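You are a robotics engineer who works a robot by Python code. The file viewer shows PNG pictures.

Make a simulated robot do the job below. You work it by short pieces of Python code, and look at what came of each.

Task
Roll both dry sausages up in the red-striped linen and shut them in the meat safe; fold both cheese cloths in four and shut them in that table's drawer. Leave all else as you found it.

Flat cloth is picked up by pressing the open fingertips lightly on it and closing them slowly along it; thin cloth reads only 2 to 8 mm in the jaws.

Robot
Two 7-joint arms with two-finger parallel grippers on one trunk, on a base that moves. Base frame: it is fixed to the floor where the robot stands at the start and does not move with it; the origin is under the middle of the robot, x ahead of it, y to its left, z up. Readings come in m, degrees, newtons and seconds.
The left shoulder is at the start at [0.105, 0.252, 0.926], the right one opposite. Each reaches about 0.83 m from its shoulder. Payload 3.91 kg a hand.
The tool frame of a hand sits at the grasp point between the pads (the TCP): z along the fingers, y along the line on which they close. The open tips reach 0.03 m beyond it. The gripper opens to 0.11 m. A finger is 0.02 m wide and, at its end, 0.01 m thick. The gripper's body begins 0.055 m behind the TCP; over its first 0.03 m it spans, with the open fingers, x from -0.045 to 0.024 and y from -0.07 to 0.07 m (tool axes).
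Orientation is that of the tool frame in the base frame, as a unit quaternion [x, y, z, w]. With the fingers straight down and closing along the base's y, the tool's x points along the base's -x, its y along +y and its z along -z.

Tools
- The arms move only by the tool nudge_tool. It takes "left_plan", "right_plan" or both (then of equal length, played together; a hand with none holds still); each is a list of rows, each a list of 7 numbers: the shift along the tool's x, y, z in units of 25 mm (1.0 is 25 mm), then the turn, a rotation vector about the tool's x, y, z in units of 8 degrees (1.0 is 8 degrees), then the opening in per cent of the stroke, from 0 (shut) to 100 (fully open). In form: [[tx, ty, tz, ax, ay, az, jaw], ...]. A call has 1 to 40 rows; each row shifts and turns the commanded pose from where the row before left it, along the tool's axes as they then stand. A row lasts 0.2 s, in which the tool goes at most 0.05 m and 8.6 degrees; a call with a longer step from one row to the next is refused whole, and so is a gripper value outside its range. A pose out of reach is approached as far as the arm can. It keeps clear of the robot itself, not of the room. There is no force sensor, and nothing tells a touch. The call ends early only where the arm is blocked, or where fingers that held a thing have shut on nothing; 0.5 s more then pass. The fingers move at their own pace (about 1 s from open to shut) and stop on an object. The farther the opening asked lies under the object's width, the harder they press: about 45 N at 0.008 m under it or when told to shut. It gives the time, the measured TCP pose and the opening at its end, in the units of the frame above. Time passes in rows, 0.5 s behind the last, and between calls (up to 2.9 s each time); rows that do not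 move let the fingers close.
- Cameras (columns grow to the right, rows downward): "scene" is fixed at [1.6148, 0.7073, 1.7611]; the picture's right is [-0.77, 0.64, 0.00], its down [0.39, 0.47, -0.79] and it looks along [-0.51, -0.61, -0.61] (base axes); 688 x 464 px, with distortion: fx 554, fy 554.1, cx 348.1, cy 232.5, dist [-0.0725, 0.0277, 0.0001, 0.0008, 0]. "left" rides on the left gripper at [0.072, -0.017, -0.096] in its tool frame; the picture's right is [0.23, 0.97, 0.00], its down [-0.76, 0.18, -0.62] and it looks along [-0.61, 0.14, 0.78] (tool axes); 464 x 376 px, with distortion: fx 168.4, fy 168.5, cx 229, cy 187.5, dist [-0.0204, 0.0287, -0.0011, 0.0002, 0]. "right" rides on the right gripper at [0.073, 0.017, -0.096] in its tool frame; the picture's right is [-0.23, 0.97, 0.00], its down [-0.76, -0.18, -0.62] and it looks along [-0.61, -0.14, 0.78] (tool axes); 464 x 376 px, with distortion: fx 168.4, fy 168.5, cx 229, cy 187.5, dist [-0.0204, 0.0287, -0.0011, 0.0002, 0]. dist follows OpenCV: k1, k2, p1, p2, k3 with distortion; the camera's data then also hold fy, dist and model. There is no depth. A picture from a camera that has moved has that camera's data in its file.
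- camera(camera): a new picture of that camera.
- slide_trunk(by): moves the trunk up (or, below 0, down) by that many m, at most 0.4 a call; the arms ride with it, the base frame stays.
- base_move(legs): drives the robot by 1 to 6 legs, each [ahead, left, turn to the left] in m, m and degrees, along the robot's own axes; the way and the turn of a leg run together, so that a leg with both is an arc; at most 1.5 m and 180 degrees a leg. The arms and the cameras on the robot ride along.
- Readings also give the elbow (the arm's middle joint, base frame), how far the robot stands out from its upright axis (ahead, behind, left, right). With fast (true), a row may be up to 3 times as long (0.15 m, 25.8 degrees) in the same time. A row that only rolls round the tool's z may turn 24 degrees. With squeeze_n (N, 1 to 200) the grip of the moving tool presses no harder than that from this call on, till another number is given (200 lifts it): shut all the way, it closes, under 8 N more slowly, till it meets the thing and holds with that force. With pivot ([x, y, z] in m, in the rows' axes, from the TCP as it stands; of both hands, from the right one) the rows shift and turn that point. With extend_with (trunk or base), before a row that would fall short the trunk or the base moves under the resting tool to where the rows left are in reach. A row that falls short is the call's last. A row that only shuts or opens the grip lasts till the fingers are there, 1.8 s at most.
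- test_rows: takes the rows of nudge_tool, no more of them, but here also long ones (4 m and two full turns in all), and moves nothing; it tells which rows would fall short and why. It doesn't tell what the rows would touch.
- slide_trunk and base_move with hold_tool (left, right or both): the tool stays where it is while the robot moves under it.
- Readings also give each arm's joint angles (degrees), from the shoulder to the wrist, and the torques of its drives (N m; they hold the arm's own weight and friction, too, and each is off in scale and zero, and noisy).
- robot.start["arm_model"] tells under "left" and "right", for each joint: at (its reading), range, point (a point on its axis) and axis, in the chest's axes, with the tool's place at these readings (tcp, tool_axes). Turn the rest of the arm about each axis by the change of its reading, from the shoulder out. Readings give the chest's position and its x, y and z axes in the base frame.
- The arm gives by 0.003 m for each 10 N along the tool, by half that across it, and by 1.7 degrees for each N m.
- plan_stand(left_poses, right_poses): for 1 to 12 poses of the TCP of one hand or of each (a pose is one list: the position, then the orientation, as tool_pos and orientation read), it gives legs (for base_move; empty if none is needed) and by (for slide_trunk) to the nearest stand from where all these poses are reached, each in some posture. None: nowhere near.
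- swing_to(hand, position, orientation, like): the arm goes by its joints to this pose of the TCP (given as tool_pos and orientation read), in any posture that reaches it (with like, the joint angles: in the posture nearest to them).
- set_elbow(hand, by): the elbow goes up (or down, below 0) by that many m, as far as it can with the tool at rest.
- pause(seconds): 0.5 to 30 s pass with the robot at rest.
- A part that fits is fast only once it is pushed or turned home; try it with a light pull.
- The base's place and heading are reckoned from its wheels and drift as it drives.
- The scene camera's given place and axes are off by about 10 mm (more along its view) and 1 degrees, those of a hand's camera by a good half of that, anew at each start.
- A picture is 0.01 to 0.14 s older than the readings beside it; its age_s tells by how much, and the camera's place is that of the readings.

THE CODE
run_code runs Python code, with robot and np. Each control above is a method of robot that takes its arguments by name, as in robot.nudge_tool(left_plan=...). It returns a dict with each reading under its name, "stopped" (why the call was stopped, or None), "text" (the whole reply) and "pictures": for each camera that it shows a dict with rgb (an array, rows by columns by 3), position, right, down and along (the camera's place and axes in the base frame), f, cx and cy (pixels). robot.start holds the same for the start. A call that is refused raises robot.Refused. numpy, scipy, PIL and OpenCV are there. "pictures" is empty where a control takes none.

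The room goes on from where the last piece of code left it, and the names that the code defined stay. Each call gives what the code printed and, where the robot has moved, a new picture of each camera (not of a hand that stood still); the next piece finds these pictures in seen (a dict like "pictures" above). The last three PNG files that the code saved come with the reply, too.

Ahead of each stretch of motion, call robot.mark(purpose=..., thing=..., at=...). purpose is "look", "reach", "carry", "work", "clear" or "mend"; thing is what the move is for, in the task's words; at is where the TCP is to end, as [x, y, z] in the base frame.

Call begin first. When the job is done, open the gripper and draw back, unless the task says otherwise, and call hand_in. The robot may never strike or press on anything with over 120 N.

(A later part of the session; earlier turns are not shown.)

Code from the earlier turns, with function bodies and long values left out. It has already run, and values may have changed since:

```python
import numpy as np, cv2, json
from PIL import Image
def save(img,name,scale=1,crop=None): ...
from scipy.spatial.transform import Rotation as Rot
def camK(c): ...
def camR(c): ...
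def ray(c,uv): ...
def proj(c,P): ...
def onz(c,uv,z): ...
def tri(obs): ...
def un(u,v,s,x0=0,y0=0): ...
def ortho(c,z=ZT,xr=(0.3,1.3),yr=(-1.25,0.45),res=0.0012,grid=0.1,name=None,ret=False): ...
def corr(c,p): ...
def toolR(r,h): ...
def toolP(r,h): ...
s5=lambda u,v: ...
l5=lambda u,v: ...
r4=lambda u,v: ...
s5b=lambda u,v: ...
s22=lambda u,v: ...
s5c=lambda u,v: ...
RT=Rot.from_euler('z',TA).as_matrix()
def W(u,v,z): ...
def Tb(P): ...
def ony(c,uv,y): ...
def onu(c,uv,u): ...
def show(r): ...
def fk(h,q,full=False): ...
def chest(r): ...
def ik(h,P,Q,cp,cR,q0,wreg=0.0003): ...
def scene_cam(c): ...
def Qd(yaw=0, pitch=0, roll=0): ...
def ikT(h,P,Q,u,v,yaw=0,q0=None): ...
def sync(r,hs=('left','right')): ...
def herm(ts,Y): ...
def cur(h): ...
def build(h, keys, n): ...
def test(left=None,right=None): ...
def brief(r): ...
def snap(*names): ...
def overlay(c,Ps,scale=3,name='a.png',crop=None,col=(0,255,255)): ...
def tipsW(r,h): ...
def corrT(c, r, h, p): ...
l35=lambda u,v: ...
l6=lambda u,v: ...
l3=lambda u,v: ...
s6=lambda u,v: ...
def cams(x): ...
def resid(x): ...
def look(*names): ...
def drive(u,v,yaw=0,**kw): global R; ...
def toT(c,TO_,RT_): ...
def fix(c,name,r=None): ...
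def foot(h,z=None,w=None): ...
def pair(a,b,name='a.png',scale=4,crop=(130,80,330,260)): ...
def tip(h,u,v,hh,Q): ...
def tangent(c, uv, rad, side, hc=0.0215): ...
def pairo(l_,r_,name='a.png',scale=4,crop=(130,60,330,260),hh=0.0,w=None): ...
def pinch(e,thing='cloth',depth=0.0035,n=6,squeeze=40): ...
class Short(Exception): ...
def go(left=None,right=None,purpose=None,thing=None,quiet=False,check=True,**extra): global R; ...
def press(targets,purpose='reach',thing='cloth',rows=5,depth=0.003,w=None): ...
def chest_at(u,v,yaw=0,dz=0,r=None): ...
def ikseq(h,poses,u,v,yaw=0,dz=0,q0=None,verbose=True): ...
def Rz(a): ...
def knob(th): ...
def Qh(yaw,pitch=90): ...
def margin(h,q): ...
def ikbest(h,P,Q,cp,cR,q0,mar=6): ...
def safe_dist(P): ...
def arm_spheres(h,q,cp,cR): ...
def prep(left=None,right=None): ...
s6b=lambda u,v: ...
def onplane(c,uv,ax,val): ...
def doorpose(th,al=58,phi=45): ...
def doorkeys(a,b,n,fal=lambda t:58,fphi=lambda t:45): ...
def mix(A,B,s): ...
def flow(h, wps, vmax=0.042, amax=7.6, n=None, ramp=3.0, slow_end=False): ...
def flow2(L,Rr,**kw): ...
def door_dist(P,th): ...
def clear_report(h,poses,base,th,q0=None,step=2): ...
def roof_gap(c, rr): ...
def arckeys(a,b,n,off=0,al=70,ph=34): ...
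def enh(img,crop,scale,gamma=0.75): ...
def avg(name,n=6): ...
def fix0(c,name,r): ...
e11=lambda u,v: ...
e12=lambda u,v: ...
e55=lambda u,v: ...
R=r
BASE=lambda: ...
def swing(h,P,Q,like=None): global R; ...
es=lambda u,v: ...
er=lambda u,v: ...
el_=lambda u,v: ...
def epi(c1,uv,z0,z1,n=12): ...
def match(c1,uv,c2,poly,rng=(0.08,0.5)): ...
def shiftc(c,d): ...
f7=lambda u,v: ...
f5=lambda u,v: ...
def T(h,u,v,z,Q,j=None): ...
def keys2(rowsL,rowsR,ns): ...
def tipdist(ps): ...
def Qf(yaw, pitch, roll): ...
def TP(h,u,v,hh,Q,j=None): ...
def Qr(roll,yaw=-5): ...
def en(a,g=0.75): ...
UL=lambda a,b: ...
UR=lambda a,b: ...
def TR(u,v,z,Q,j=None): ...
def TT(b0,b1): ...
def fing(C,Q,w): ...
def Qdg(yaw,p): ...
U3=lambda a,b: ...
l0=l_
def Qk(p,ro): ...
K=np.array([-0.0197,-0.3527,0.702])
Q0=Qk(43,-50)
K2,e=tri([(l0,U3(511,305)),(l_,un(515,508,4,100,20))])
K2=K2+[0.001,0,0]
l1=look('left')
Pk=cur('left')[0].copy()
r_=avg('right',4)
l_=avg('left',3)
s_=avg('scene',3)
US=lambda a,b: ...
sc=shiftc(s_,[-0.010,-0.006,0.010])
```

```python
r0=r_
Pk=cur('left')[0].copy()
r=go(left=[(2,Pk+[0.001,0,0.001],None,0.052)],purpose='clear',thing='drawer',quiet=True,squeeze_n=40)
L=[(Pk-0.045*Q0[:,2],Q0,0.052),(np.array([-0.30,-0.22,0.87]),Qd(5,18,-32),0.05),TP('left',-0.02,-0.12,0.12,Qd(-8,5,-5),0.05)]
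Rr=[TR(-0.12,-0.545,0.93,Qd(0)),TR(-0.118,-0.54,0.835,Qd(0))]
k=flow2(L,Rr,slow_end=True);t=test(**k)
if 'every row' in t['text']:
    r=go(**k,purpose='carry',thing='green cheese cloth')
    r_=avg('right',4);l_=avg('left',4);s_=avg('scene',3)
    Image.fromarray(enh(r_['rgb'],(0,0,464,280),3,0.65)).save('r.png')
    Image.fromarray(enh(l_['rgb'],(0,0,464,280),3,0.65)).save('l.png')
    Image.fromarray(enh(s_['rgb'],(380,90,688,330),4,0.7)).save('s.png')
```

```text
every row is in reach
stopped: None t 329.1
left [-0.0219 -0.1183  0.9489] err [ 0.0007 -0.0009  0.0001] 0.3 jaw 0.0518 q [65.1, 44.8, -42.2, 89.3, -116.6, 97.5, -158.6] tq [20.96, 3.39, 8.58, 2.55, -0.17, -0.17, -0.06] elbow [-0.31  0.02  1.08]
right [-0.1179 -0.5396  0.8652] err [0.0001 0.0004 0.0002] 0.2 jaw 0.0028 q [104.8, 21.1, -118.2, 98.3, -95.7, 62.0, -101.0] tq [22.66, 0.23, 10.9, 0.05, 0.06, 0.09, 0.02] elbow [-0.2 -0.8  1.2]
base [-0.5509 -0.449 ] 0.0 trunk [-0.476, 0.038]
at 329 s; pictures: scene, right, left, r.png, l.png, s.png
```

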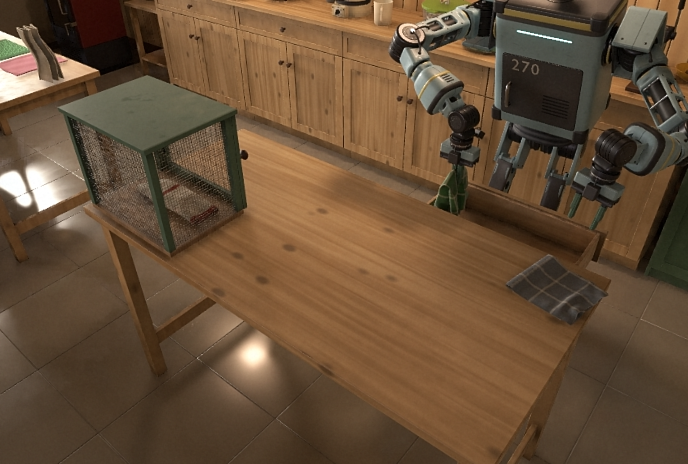

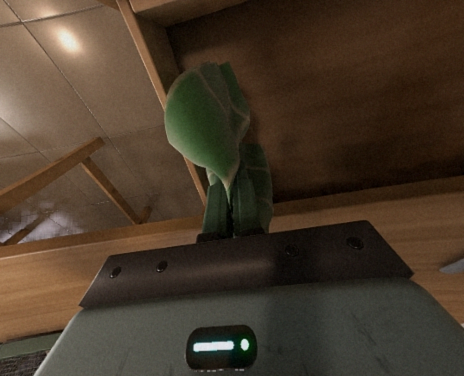

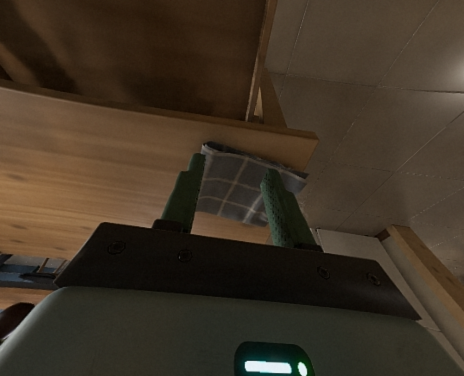

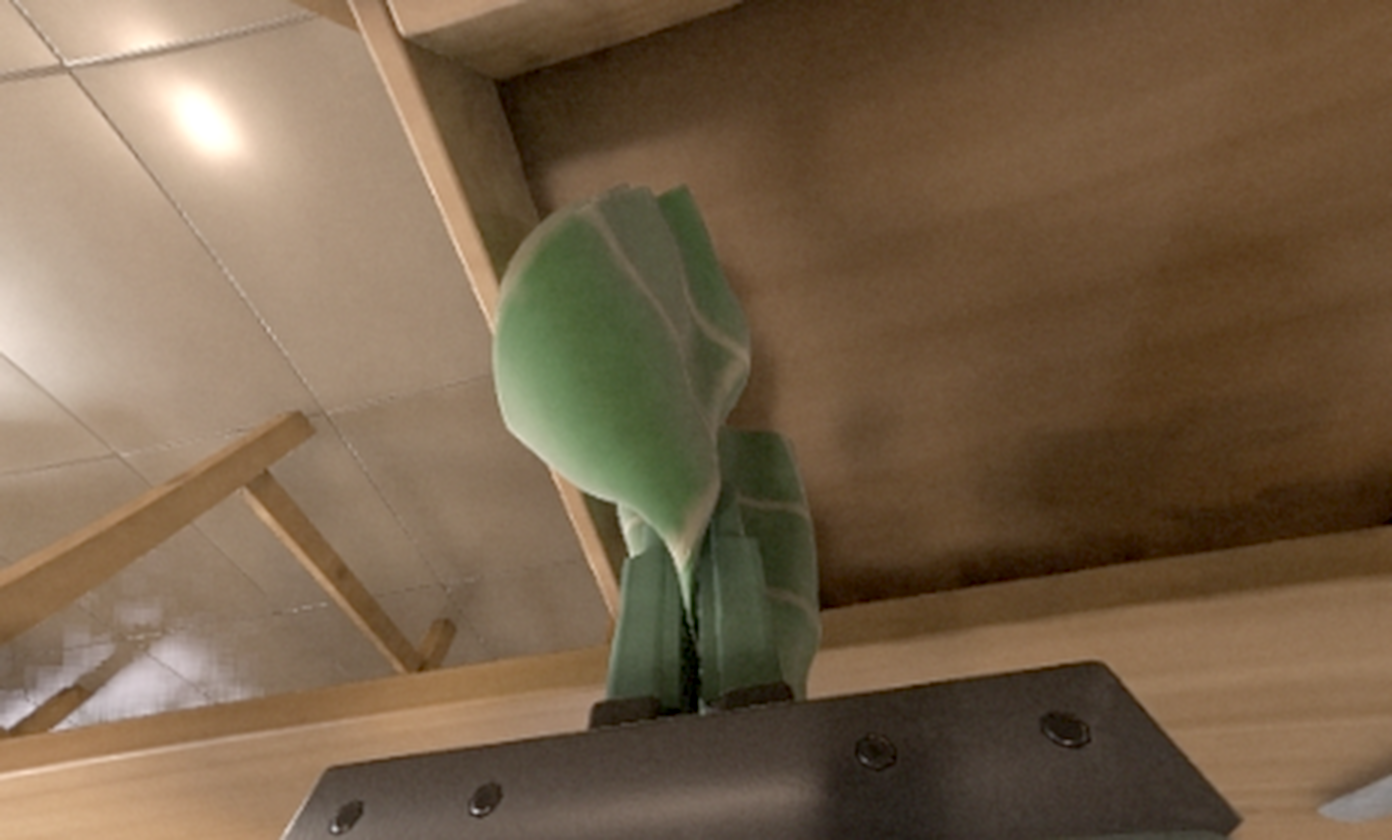

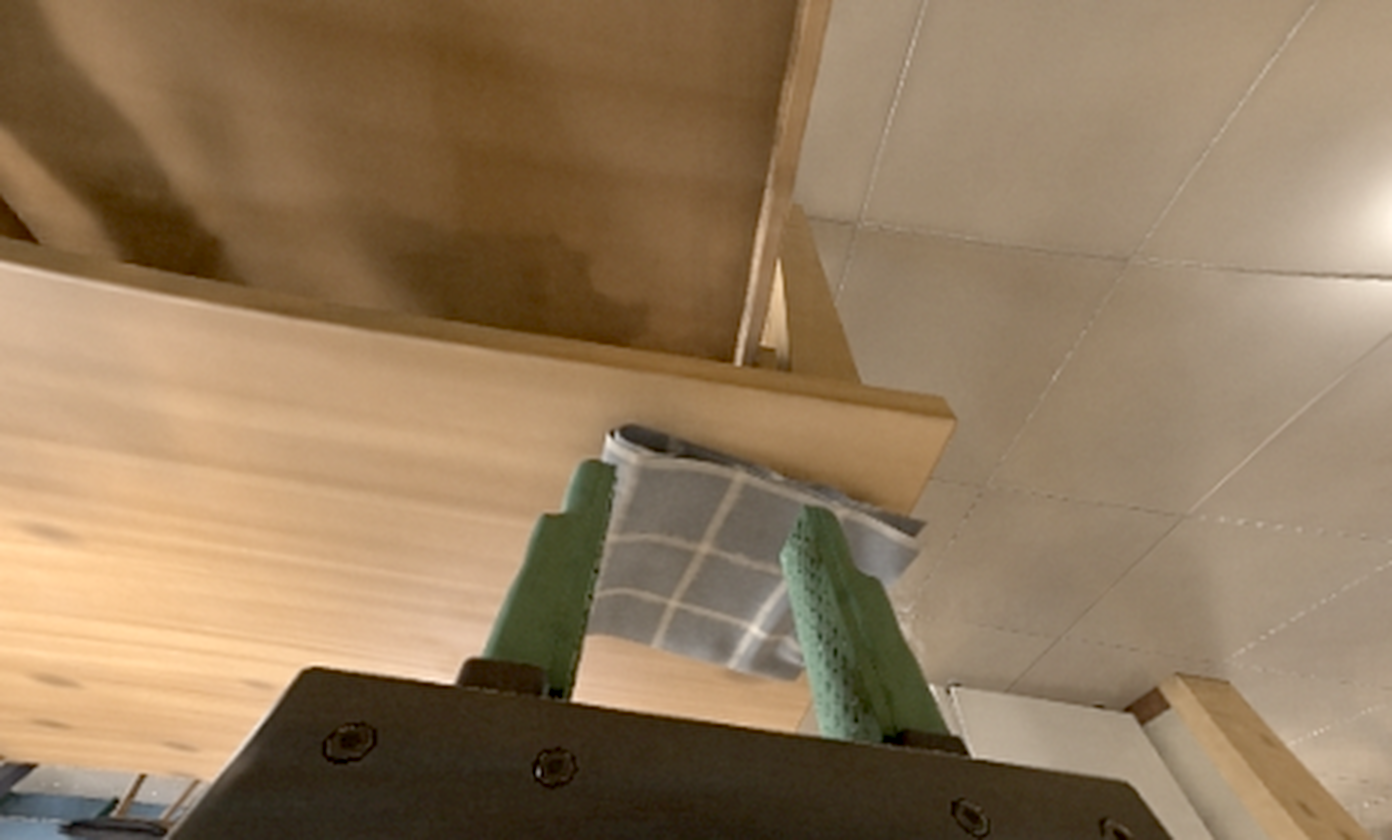

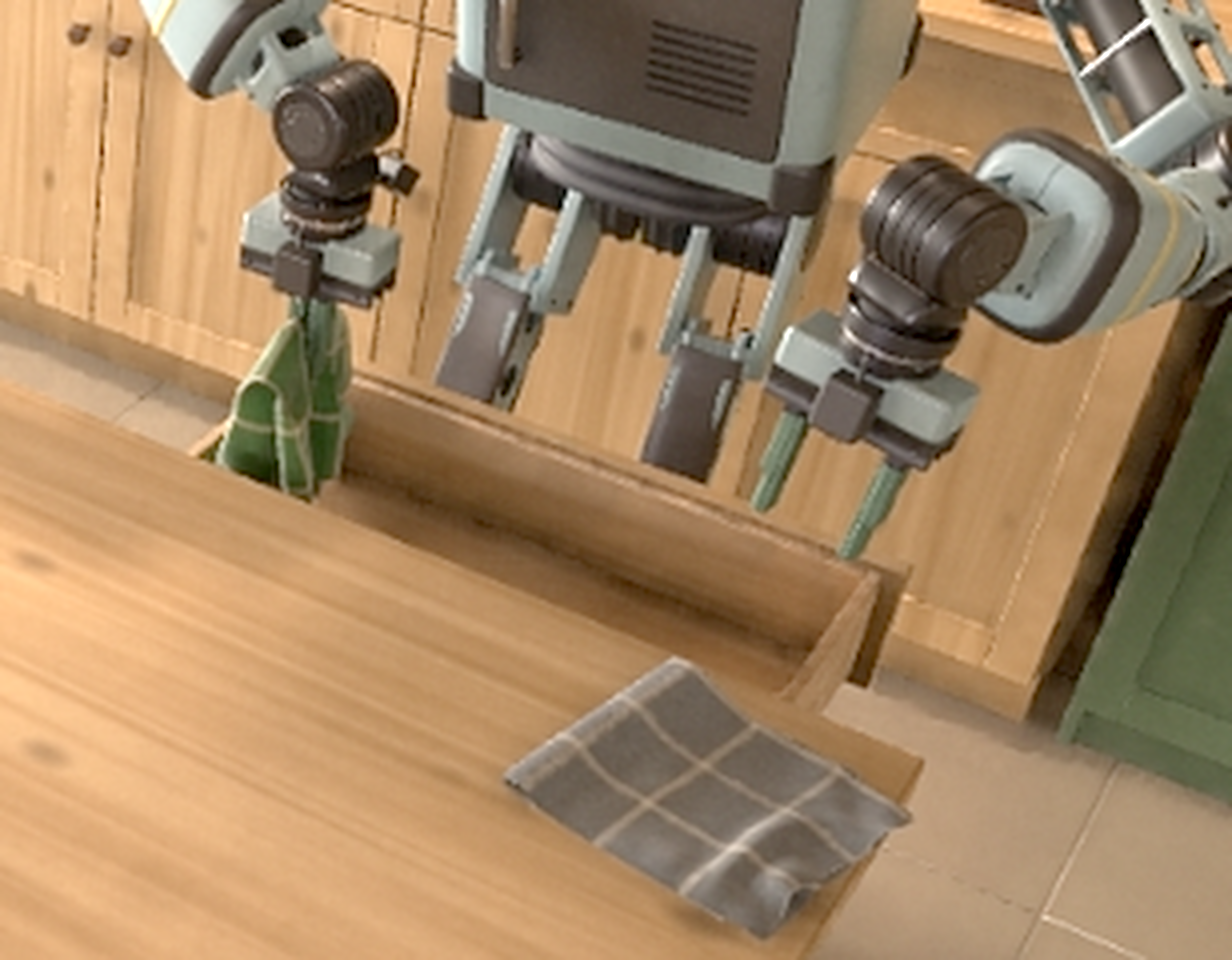

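```python
print('floor corner',tri([(r0,U3(606,149)),(r_,U3(497,80))]),tri([(r0,U3(606,149)),(r_,U3(497,80)),(sc,US(303,451))]),tri([(r_,U3(497,80)),(sc,US(303,451))]))
print('top corner',tri([(r0,U3(580,136)),(r_,U3(403,37))]))
print('right wall floor line from left cam',[onplane(l_,U3(*p),1,-0.590).round(3) for p in ((125,262),(60,185),(2,128))])
print('left wall top',[onz(l_,U3(*p),0.755).round(3) for p in ((737,362),(800,2),(752,362),(830,2))])
ZF=0.672
for ro in (-50,-42,-35):
    Rr=[TR(-0.118,-0.538,ZF+0.125,Qd(0,0,-3)),TR(-0.118,-0.505,ZF+0.095,Qd(0,0,ro*0.35)),TR(-0.118,-0.465,ZF+0.055,Qd(0,0,ro*0.75)),TR(-0.118,-0.435,ZF+0.025,Qd(0,0,ro))]
    k=dict(right=flow('right',Rr,vmax=0.02,amax=6));print(ro);t=test(**k)
```

```text
floor corner (array([-0.236 , -0.59  ,  0.6877]), [0.0004, 0.0004]) (array([-0.2367, -0.5887,  0.6861]), [0.002, 0.0015, 0.0034]) (array([-0.2372, -0.5878,  0.686 ]), [0.0025, 0.0025])
top corner (array([-0.2401, -0.595 ,  0.7543]), [0.0009, 0.0009])
right wall floor line from left cam [array([ 0.038, -0.59 ,  0.624]), array([-0.006, -0.59 ,  0.631]), array([-0.031, -0.59 ,  0.638])]
left wall top [array([-0.   , -0.113,  0.755]), array([-0.13 , -0.11 ,  0.755]), array([-0.001, -0.105,  0.755]), array([-0.131, -0.099,  0.755])]
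-50
right hand would fall short: row 9, 10, 11, 12, 13 (row 9: the arm would meet the robot's body; short by 0.006 m and 2.0 degrees; no clear posture reaches the last pose from here; it does with the base 0.071 m ahead and 0.071 to the left and the trunk moved by -0.15; with extend_with the robot looks for a place from which the rows are in reach)
-42
right hand would fall short: row 10, 11, 12, 13 (row 10: the arm would meet the robot's body; short by 0.013 m and 3.0 degrees; no clear posture reaches the last pose from here; it does with the base 0.1 m ahead and 0.0 to the left and the trunk moved by -0.15; it does with the tool turned by [24.0, -11.0, 14.0] degrees about the base axes; with extend_with the robot looks for a place from which the rows are in reach)
-35
right hand would fall short: row 10, 11, 12 (row 10: the arm would meet the robot's body; short by 0.015 m and 3.0 degrees; the last pose is in reach with the trunk moved by -0.1 m; with extend_with the robot looks for a place from which the rows are in reach)
at 329 s; pictures: scene
```

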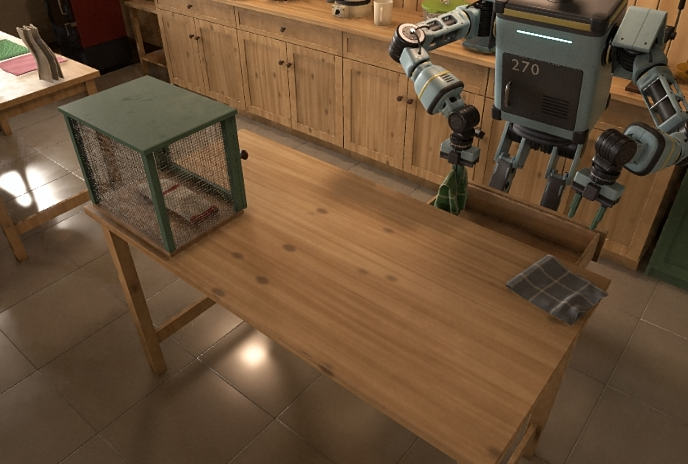

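```python
ZF=0.687
def pose(P,Q): return [float(a) for a in W(*P)]+[float(a) for a in Rot.from_matrix(RT@Q).as_quat()]
RP=[TR(-0.118,-0.538,ZF+0.125,Qd(0,0,-3)),TR(-0.118,-0.465,ZF+0.055,Qd(0,0,-34)),TR(-0.118,-0.435,ZF+0.025,Qd(0,0,-45))]
LP=[TP('left',0.105,-0.185,-0.004,Qd(-12)),TR(-0.118,-0.17,ZF+0.15,Qd(0)),TR(-0.118,-0.29,ZF+0.02,Qd(0,0,30))]
t=robot.plan_stand(left_poses=[pose(*w[:2]) for w in LP],right_poses=[pose(*w[:2]) for w in RP]);print(t['text'][:400])
for (bu,bv,dz) in ((-0.49,-0.365,0),(-0.49,-0.365,-0.1),(-0.49,-0.33,0),(-0.49,-0.33,-0.1),(-0.51,-0.35,-0.12)):
    cp,cR=chest_at(bu,bv,0,dz);print(bu,bv,dz)
    for h,ws in (('right',RP),('left',LP)):
        q=np.array(R[h+'_joint angles'])
        for w in ws:
            q,e=ikbest(h,w[0],w[1],cp,cR,q,3);pts=cp+fk(h,q,True)[2]@cR.T;print('  ',h,q.round(0),round(e,1),(pts[3]-[bu,bv,0]).round(2))
```

```text
legs: [[0.075, 0.075, 0.0]]
by: -0.2
-0.49 -0.365 0
   right [ 105.   33. -125.  114. -107.   61.  -94.] 0.0 [ 0.32 -0.42  1.2 ]
   right [  91.   -3. -128.   80. -100.   85.  -89.] 0.0 [ 0.35 -0.21  1.12]
   right [  76.  -13. -121.   54. -111.   99.  -99.] 0.0 [ 0.3  -0.15  1.05]
   left [  72.   14.  -56.   51. -130.   86. -164.] 0.0 [0.32 0.3  1.05]
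   left [  63.   45.  -69.  118. -121.   93. -114.] 0.0 [0.22 0.47 1.06]
   left [  62.    4.  -90.   73. -140.  105. -105.] 0.0 [0.27 0.24 0.99]
-0.49 -0.365 -0.1
   right [ 120.   39. -118.  126.  -98.   70.  -93.] 0.0 [ 0.33 -0.44  1.15]
   right [ 109.    1. -123.   97.  -93.   91.  -82.] 0.0 [ 0.38 -0.23  1.09]
   right [  99.  -10. -124.   79.  -94.  102.  -86.] 0.0 [ 0.36 -0.17  1.04]
   left [  85.   23.  -62.   70. -119.   96. -152.] 0.0 [0.34 0.36 1.  ]
   left [  72.   46.  -59.  129. -110.  106. -107.] 0.0 [0.26 0.47 0.98]
   left [  81.    8.  -96.   93. -121.  112.  -91.] 0.0 [0.34 0.27 0.96]
-0.49 -0.33 0
   right [ 106.   39. -127.  115. -108.   60.  -98.] 0.0 [ 0.31 -0.44  1.21]
   right [  93.    2. -129.   85. -102.   84.  -88.] 0.0 [ 0.35 -0.24  1.13]
   right [  81.   -9. -128.   62. -104.   95.  -95.] 0.0 [ 0.32 -0.18  1.07]
   left [  74.   10.  -60.   48. -128.   85. -161.] 0.0 [0.32 0.28 1.06]
   left [  65.   40.  -72.  116. -122.   94. -109.] 0.0 [0.25 0.44 1.05]
   left [  63.   -2.  -92.   66. -138.  104. -105.] 0.0 [0.28 0.21 1.  ]
-0.49 -0.33 -0.1
   right [ 121.   45. -120.  127.  -99.   71.  -98.] 0.0 [ 0.3  -0.47  1.15]
   right [ 109.    7. -124.  102.  -95.   91.  -82.] 0.0 [ 0.38 -0.27  1.1 ]
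   right [ 102.   -6. -127.   85.  -93.   98.  -84.] 0.0 [ 0.37 -0.2   1.05]
   left [  86.   19.  -64.   68. -118.   96. -150.] 0.0 [0.35 0.33 1.  ]
   left [  75.   40.  -63.  127. -111.  107. -102.] 0.0 [0.28 0.44 0.98]
   left [  81.    2.  -96.   87. -121.  112.  -91.] 0.0 [0.34 0.23 0.96]
-0.51 -0.35 -0.12
   right [ 123.   42. -117.  124.  -95.   72.  -98.] 0.0 [ 0.32 -0.46  1.14]
   right [ 112.    4. -123.   99.  -92.   92.  -85.] 0.0 [ 0.39 -0.25  1.09]
   right [ 105.   -9. -126.   81.  -91.  100.  -87.] 0.0 [ 0.38 -0.18  1.05]
   left [  89.   19.  -62.   65. -118.   97. -154.] 0.0 [0.36 0.33 0.99]
   left [  82.   44.  -64.  126. -106.  105. -105.] 0.0 [0.29 0.46 0.99]
   left [  86.    5.  -96.   90. -118.  112.  -92.] 0.0 [0.35 0.25 0.95]
at 329 s; pictures: scene
```

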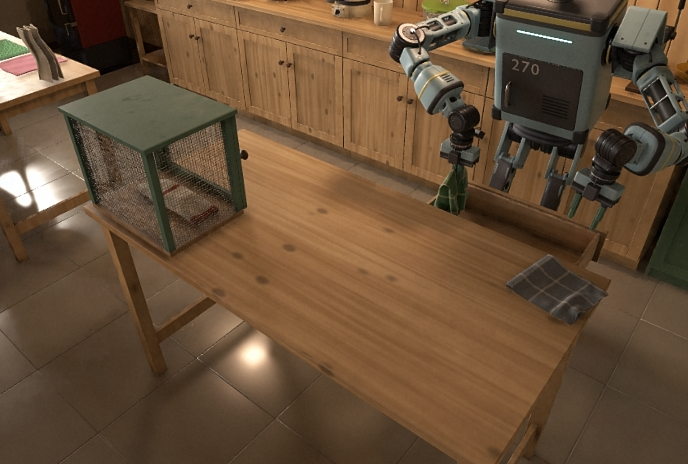

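```python
robot.mark(purpose='carry',thing='green cheese cloth',at=[float(a) for a in W(-0.118,-0.54,0.865)])
r=drive(-0.492,-0.335,0,hold_tool='both')
r_=avg('right',4);s_=avg('scene',3)
Image.fromarray(enh(r_['rgb'],(0,0,464,280),3,0.65)).save('r.png')
for ro in (-50,-42,-35):
    Rr=[TR(-0.118,-0.538,ZF+0.125,Qd(0,0,-3)),TR(-0.118,-0.505,ZF+0.095,Qd(0,0,ro*0.35)),TR(-0.118,-0.465,ZF+0.055,Qd(0,0,ro*0.75)),TR(-0.118,-0.435,ZF+0.025,Qd(0,0,ro))]
    k=dict(right=flow('right',Rr,vmax=0.02,amax=6));print(ro);t=test(**k)
```

```text
stopped: None t 332.6
left [-0.0217 -0.1155  0.9482] err [0. 0. 0.] 0.0 jaw 0.0518 q [61.8, 38.9, -45.8, 107.0, -120.1, 102.6, -138.2] tq [19.88, 2.34, 8.7, 2.68, 0.0, -0.03, -0.14] elbow [-0.25  0.11  1.05]
right [-0.1175 -0.5372  0.8646] err [0. 0. 0.] 0.0 jaw 0.0028 q [109.4, 40.9, -126.4, 117.6, -104.9, 58.9, -99.9] tq [19.72, -0.14, 9.93, 1.34, 0.15, 0.11, 0.0] elbow [-0.19 -0.79  1.22]
base [-0.492  -0.3386] -0.3 trunk [-0.476, 0.038]
-50
every row is in reach
-42
every row is in reach
-35
every row is in reach
at 333 s; pictures: scene, r.png
```

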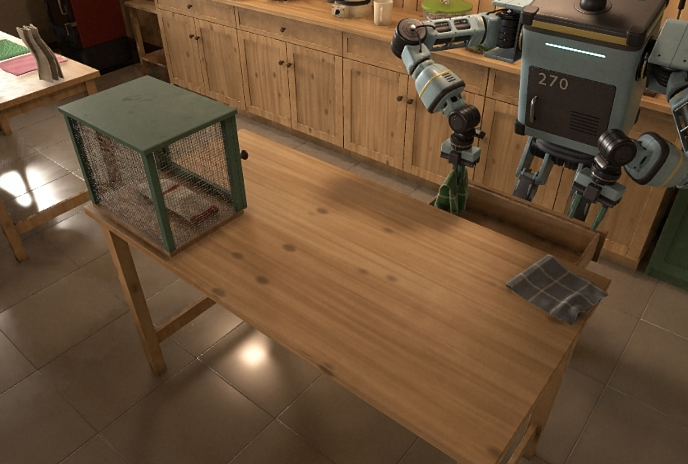

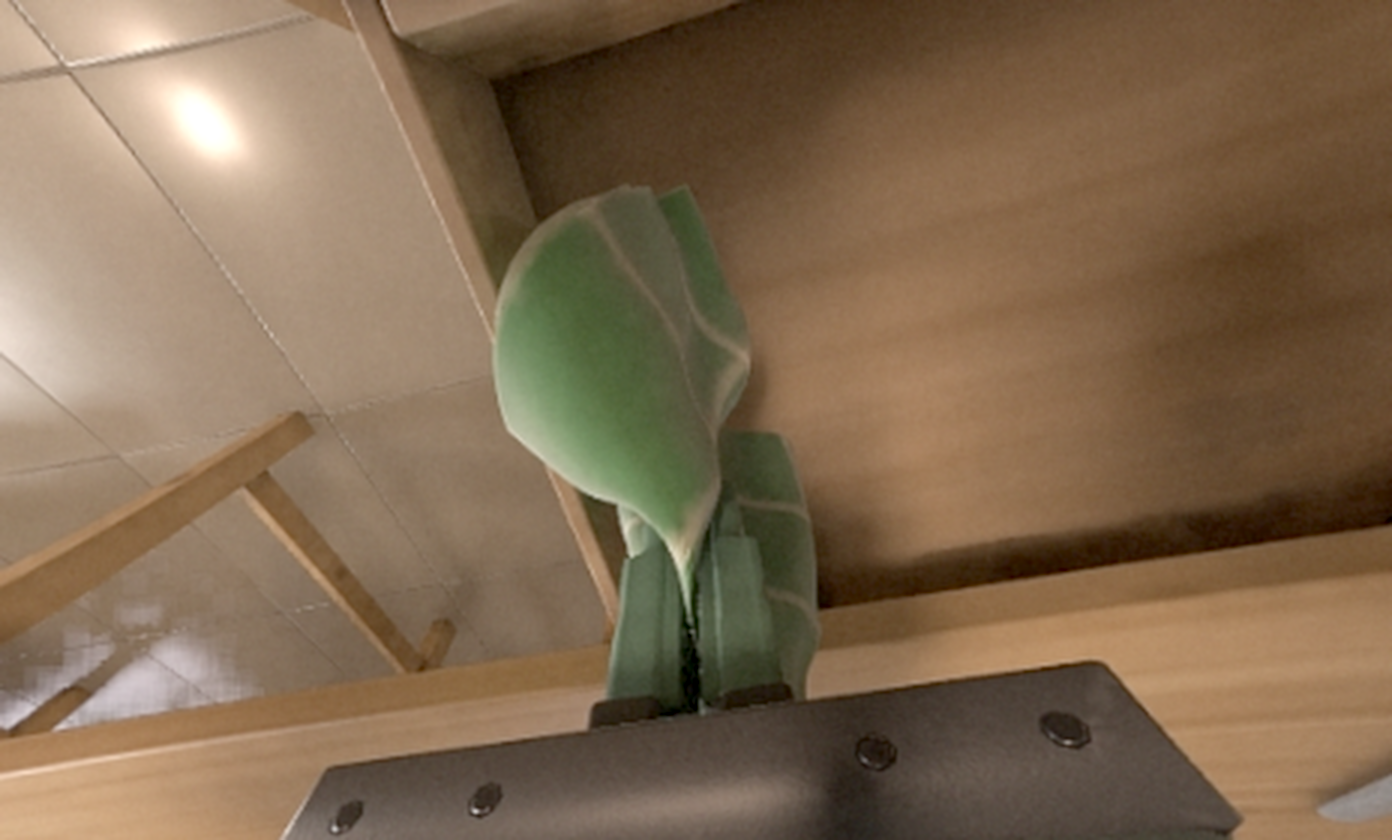

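```python
ro=-52;Qe=Qd(0,0,ro)
Rr=[TR(-0.118,-0.528,ZF+0.126,Qd(0,0,-7)),TR(-0.118,-0.492,ZF+0.093,Qd(0,0,ro*0.45)),TR(-0.118,-0.455,ZF+0.056,Qd(0,0,ro*0.8)),TR(-0.118,-0.425,ZF+0.026,Qe)]
k=dict(right=flow('right',Rr,vmax=0.018,amax=5.5,slow_end=True));t=test(**k)
if 'every row' in t['text']:
    r=go(**k,purpose='carry',thing='green cheese cloth')
    r_=avg('right',4);s_=avg('scene',3)
    Image.fromarray(enh(r_['rgb'],(0,0,464,280),3,0.65)).save('r.png')
    Image.fromarray(enh(s_['rgb'],(400,130,640,310),5,0.7)).save('s.png')
```

```text
every row is in reach
stopped: None t 336.6
left [-0.022  -0.115   0.9485] err [-0.0003  0.0005  0.0003] 0.0 jaw 0.0518 q [61.7, 38.9, -45.8, 107.0, -120.1, 102.5, -138.3] tq [18.69, 2.63, 8.48, 2.81, -0.09, -0.12, -0.14] elbow [-0.25  0.11  1.05]
right [-0.1188 -0.4012  0.7315] err [-0.0008  0.0001  0.    ] 0.2 jaw 0.0028 q [75.3, -15.6, -127.7, 49.2, -107.2, 101.5, -99.8] tq [19.37, -3.78, 5.93, 0.11, -0.19, 1.02, 0.01] elbow [-0.2  -0.47  1.05]
base [-0.4921 -0.3385] -0.3 trunk [-0.476, 0.038]
at 337 s; pictures: scene, right, r.png, s.png
```

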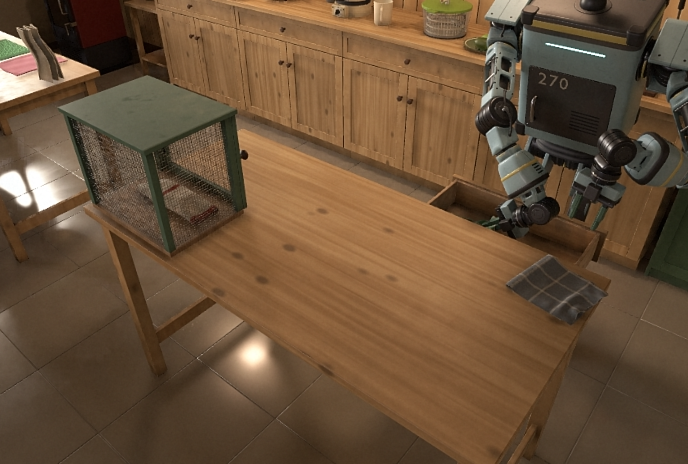

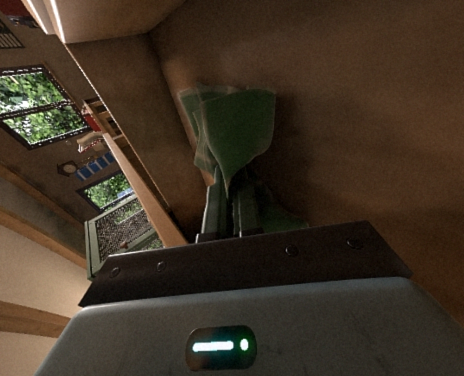

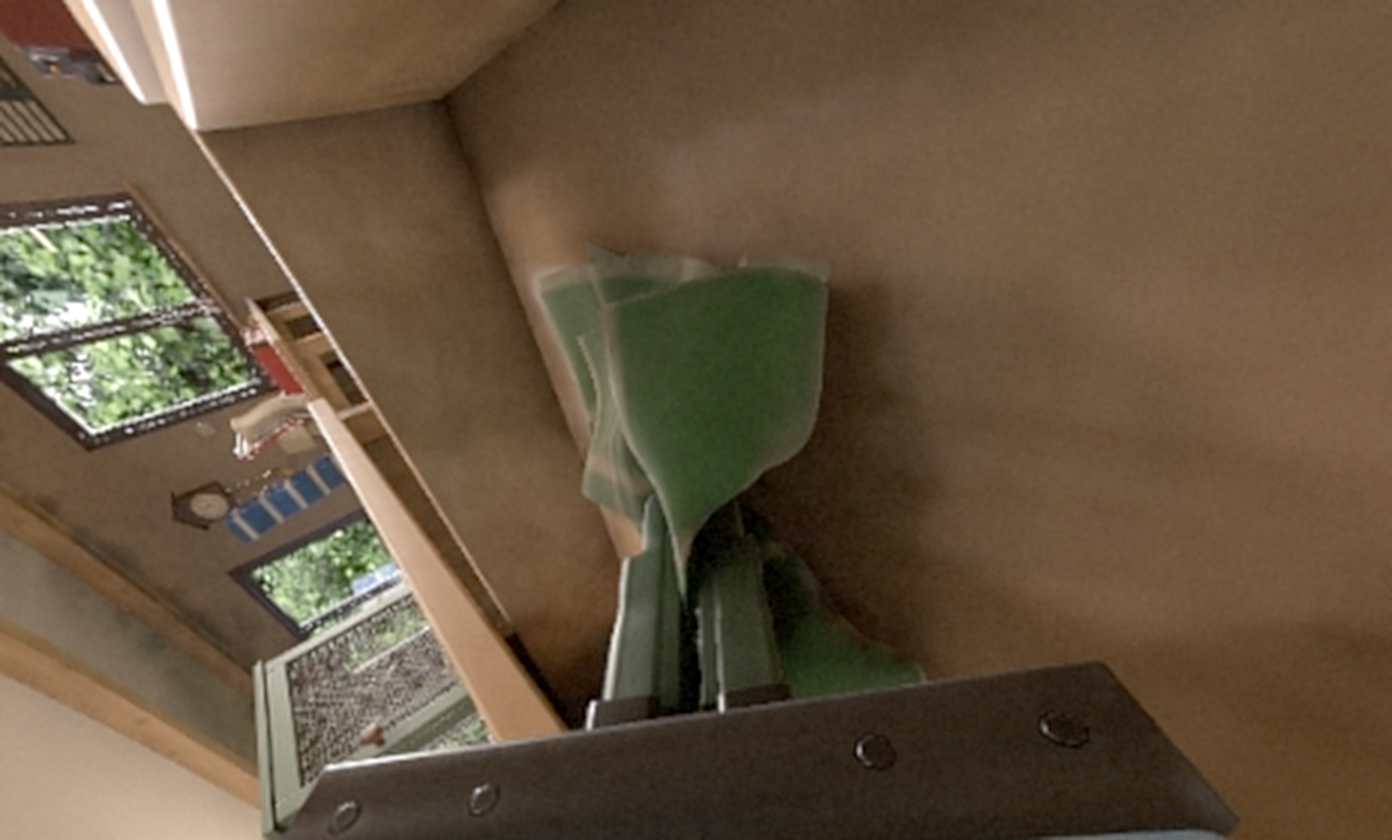

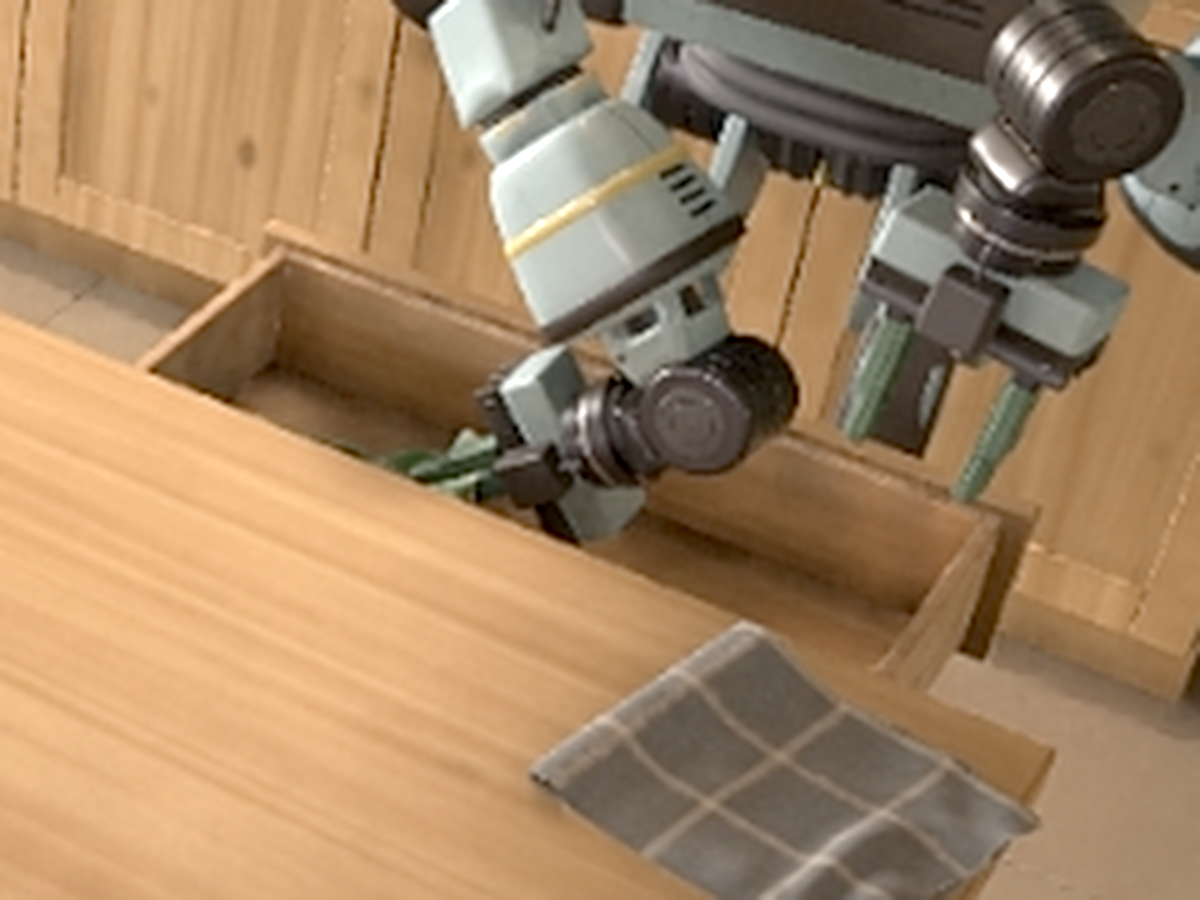

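```python
Pr,Qe=cur('right');Pr=Pr.copy()
ok=False
for ro2 in (-48,-42,-36):
    Q2=Qd(0,0,ro2)
    ks=[(2,Pr+[0,0,0.001],Qe,0.022),(6,)+TR(-0.118,-0.365,ZF+0.062,Q2,0.026),(9,)+TR(-0.118,-0.365,ZF+0.125,Qd(0,0,-25),0.03),(14,)+TR(-0.11,-0.46,ZF+0.17,Qd(0),0.03)]
    t=test(right=ks)
    if 'every row' in t['text']: ok=True;break
if ok:
    r=go(right=ks,purpose='clear',thing='green cheese cloth')
    r_=avg('right',6)
    Image.fromarray(enh(r_['rgb'],(60,0,400,240),4,0.65)).save('r.png')
    Image.fromarray(en(ortho(r_,ZF+0.005,(-0.25,0.02),(-0.62,-0.28),0.0004,0.02,ret=True))).save('o.png')
```

```text
rows stretched to 15
right hand would fall short: row 5 (row 5: the arm would meet the robot's body; short by 0.023 m and 1.0 degrees; another posture of the arm reaches the last pose; with extend_with the robot looks for a place from which the rows are in reach)
every row is in reach
stopped: None t 340.9
left [-0.022  -0.115   0.9484] err [-0.0003  0.0005  0.0002] 0.0 jaw 0.0518 q [61.7, 38.9, -45.8, 107.0, -120.1, 102.5, -138.3] tq [19.65, 2.29, 8.33, 2.76, -0.14, -0.03, -0.08] elbow [-0.25  0.11  1.05]
right [-0.1106 -0.46    0.888 ] err [-0.0006  0.      0.001 ] 0.5 jaw 0.0288 q [95.9, 34.1, -104.8, 114.5, -106.9, 75.2, -96.5] tq [19.58, 0.32, 10.65, 1.68, 0.19, 0.18, 0.03] elbow [-0.17 -0.75  1.17]
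base [-0.4921 -0.3385] -0.3 trunk [-0.476, 0.038]
at 341 s; pictures: scene, right, r.png, o.png
```

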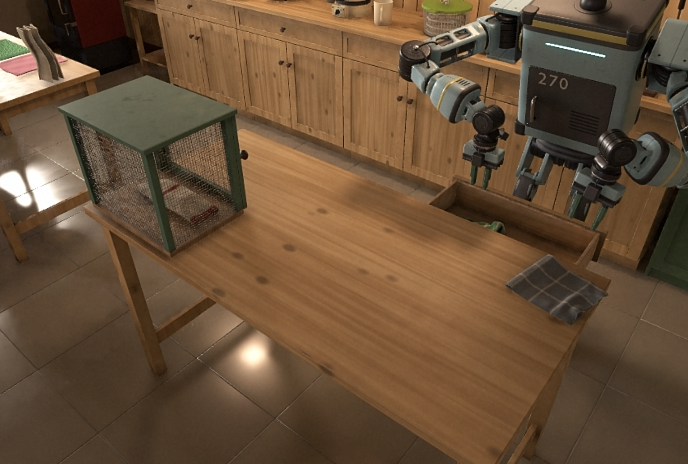

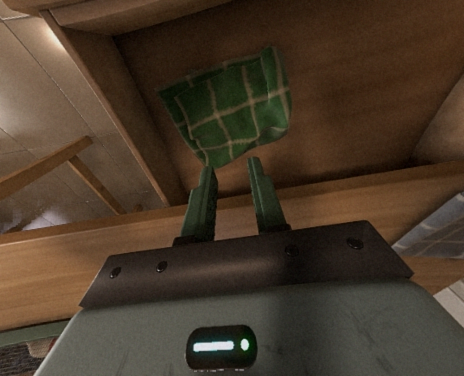

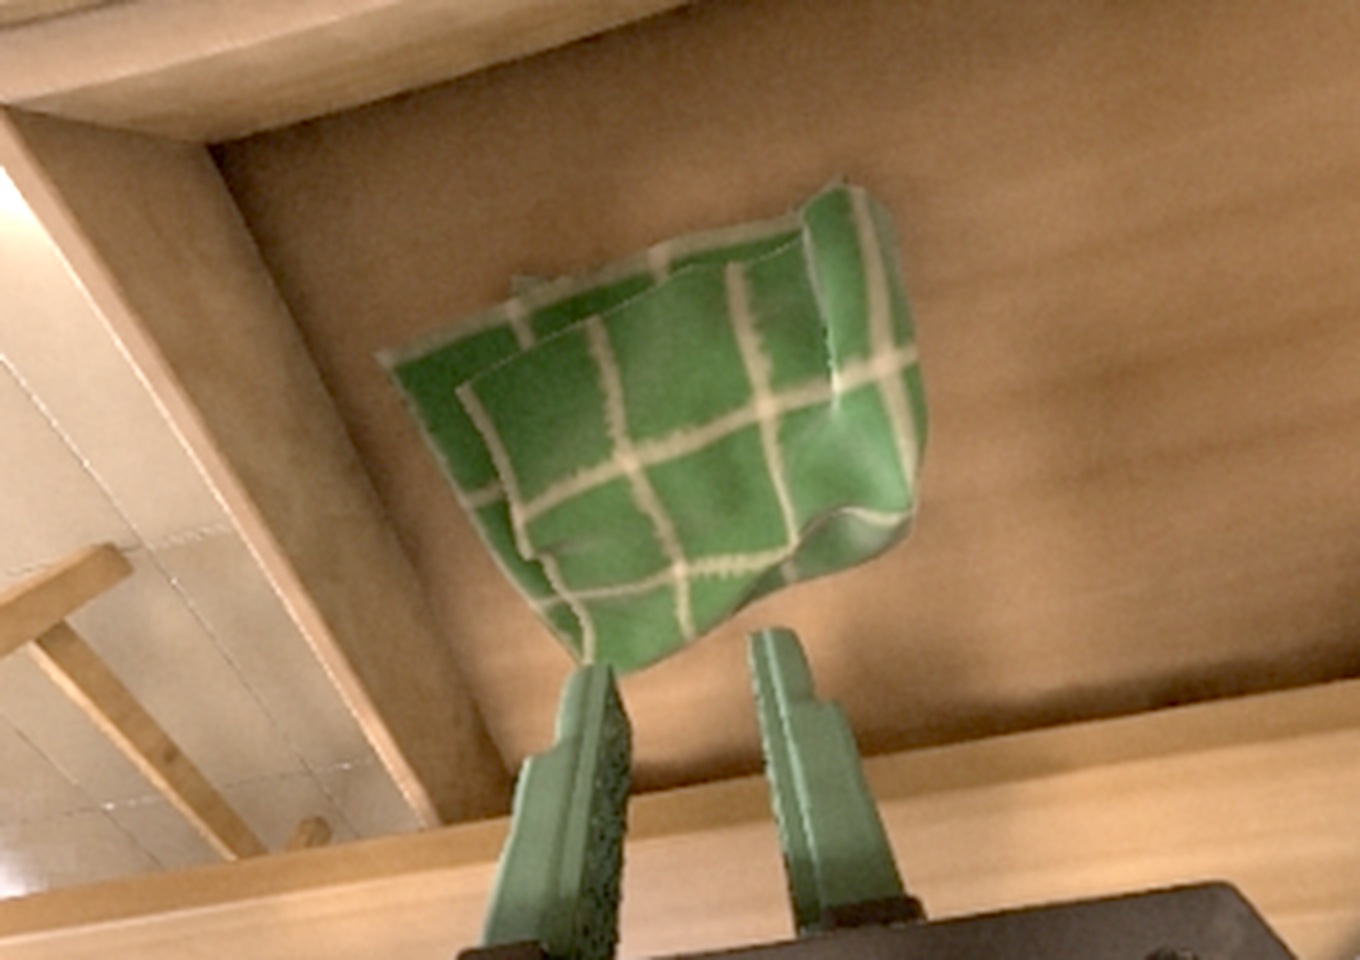

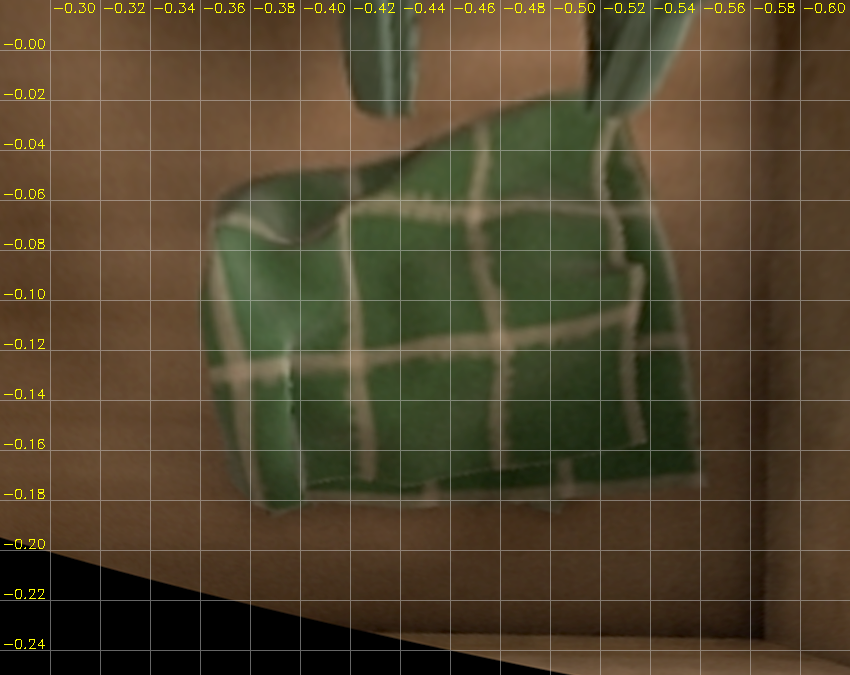

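```python
l_=avg('left',12);s_=avg('scene',12);r_=avg('right',16)
Image.fromarray(enh(l_['rgb'],(0,0,200,130),6,0.55)).save('l.png')
Image.fromarray(enh(s_['rgb'],(440,190,540,260),10,0.6)).save('s.png')
Image.fromarray(enh(r_['rgb'],(145,35,305,180),8,0.7)).save('r.png')
```

```text
at 341 s; pictures: l.png, s.png, r.png
```

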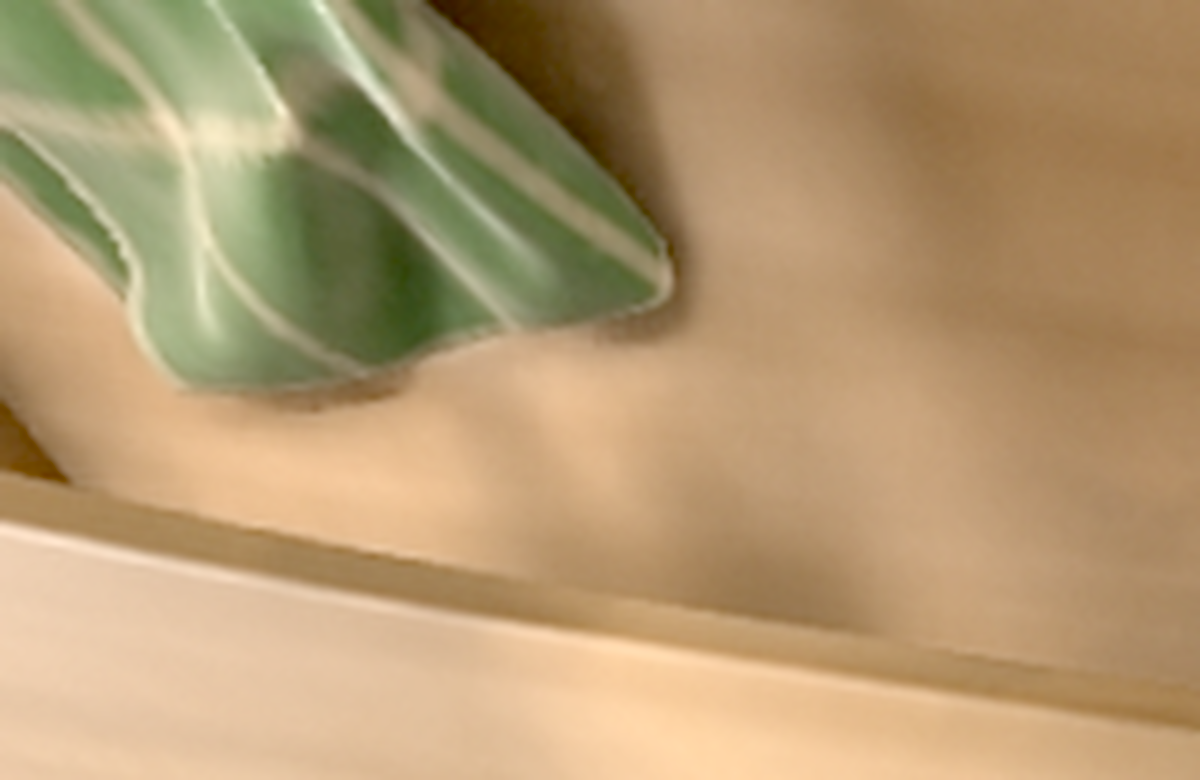

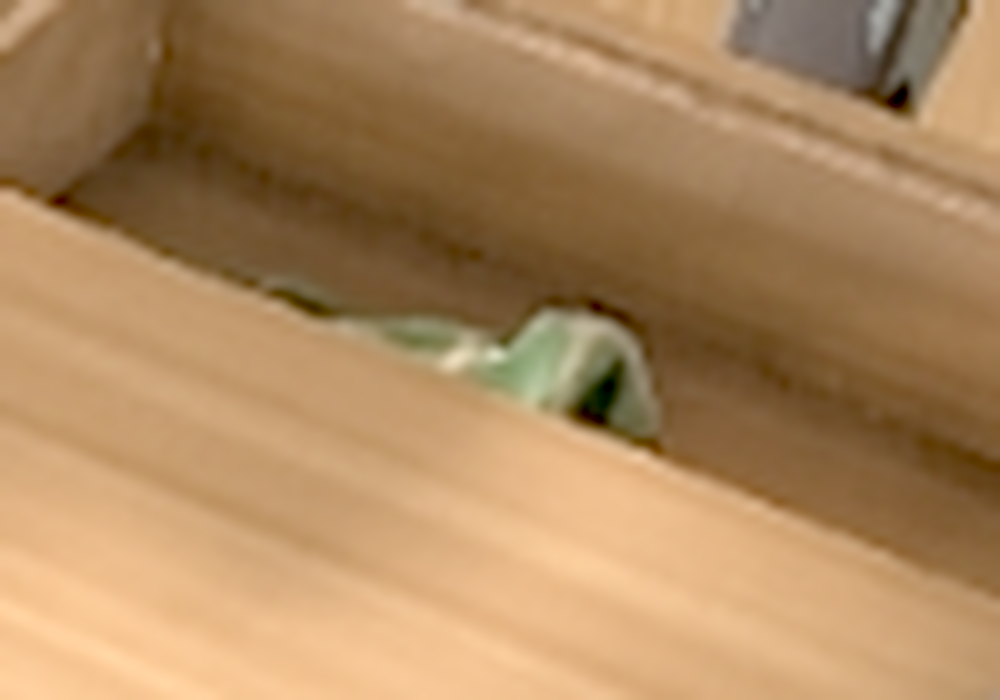

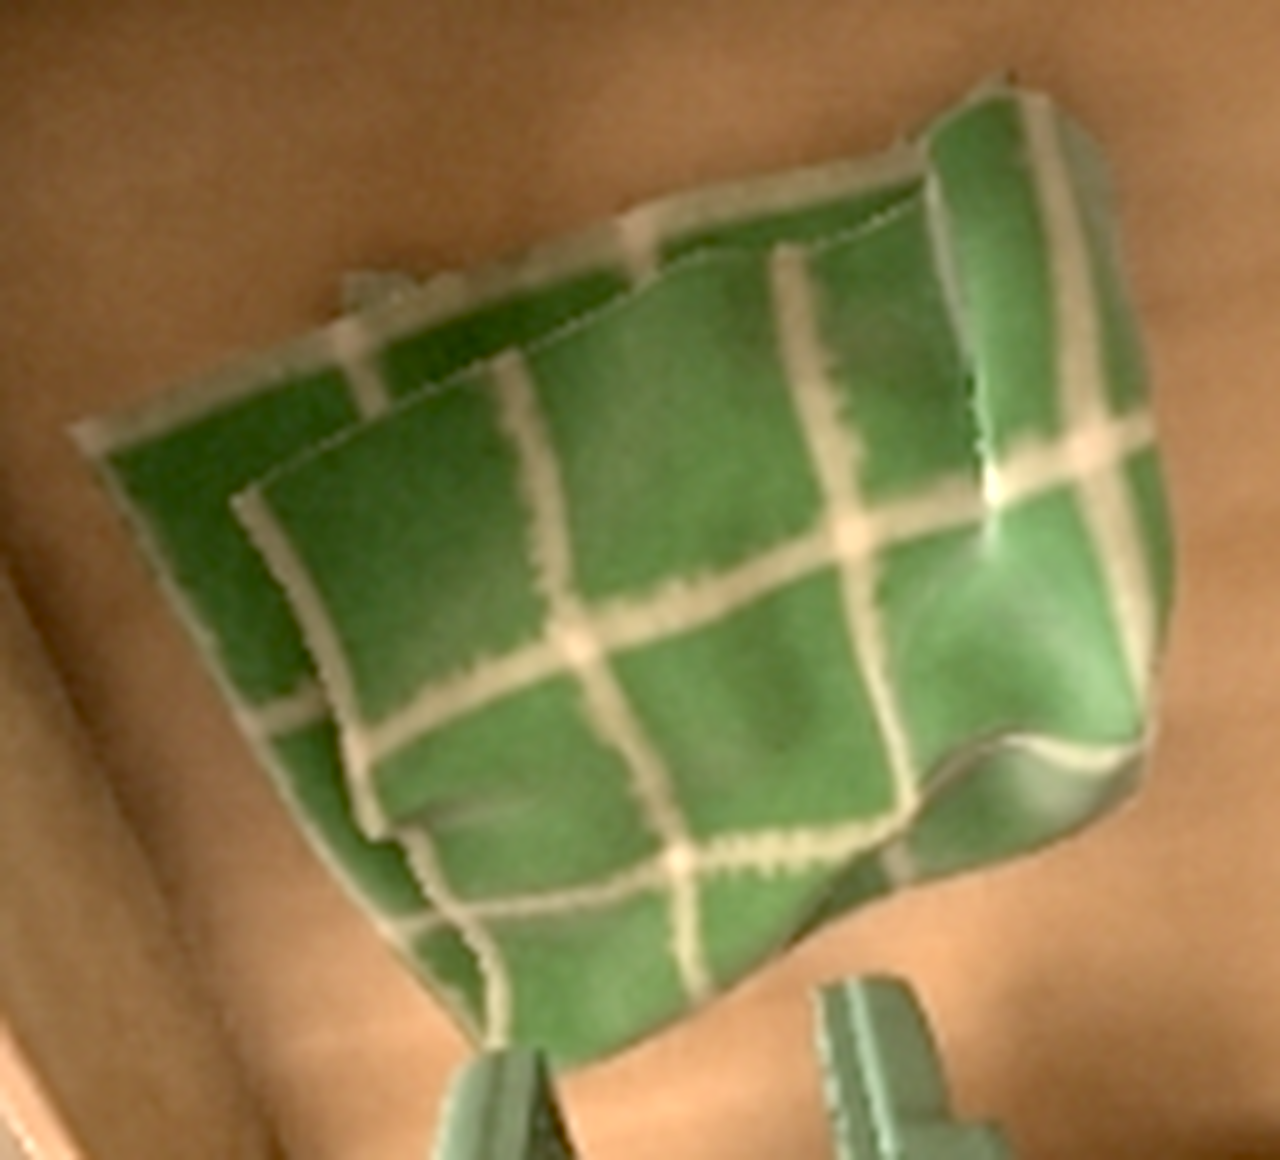

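```python
lc=shiftc(l_,[0.003,-0.006,0.006])
A=lambda a,b:un(a,b,6,0,0);B=lambda a,b:un(a,b,8,145,35)
for nm,a,b in (('x row2 col2',(290,135),(905,815)),('x row2 col1',(172,130),(678,860)),('x row2 centre',(432,105),(1145,745)),('far edge col2',(512,325),(895,880)),('far edge col1',(365,372),(700,995))):
    print(nm,tri([(lc,A(*a)),(r_,B(*b))]))
print('centre corner',[onz(lc,A(672,285),z).round(3) for z in (0.69,0.70,0.71)])
print('far right',[onz(lc,A(185,385),z).round(3) for z in (0.69,0.70,0.71)])
print('near loop top',tri([(shiftc(s_,[-0.010,-0.006,0.010]),un(590,315,10,440,190)),(r_,B(1035,100))]))
```

```text
x row2 col2 (array([-0.0757, -0.42  ,  0.7147]), [0.0013, 0.0013])
x row2 col1 (array([-0.0685, -0.4691,  0.6937]), [0.0022, 0.0022])
x row2 centre (array([-0.0855, -0.3742,  0.7256]), [0.0028, 0.0028])
far edge col2 (array([-0.0417, -0.4205,  0.6733]), [0.0011, 0.0011])
far edge col1 (array([-0.0227, -0.4733,  0.6749]), [0.0017, 0.0017])
centre corner [array([-0.061, -0.355,  0.69 ]), array([-0.062, -0.348,  0.7  ]), array([-0.063, -0.342,  0.71 ])]
far right [array([-0.015, -0.515,  0.69 ]), array([-0.018, -0.503,  0.7  ]), array([-0.02 , -0.492,  0.71 ])]
near loop top (array([-0.1807, -0.3939,  0.7234]), [0.0042, 0.0042])
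at 341 s; pictures: none, as the robot has not moved
```

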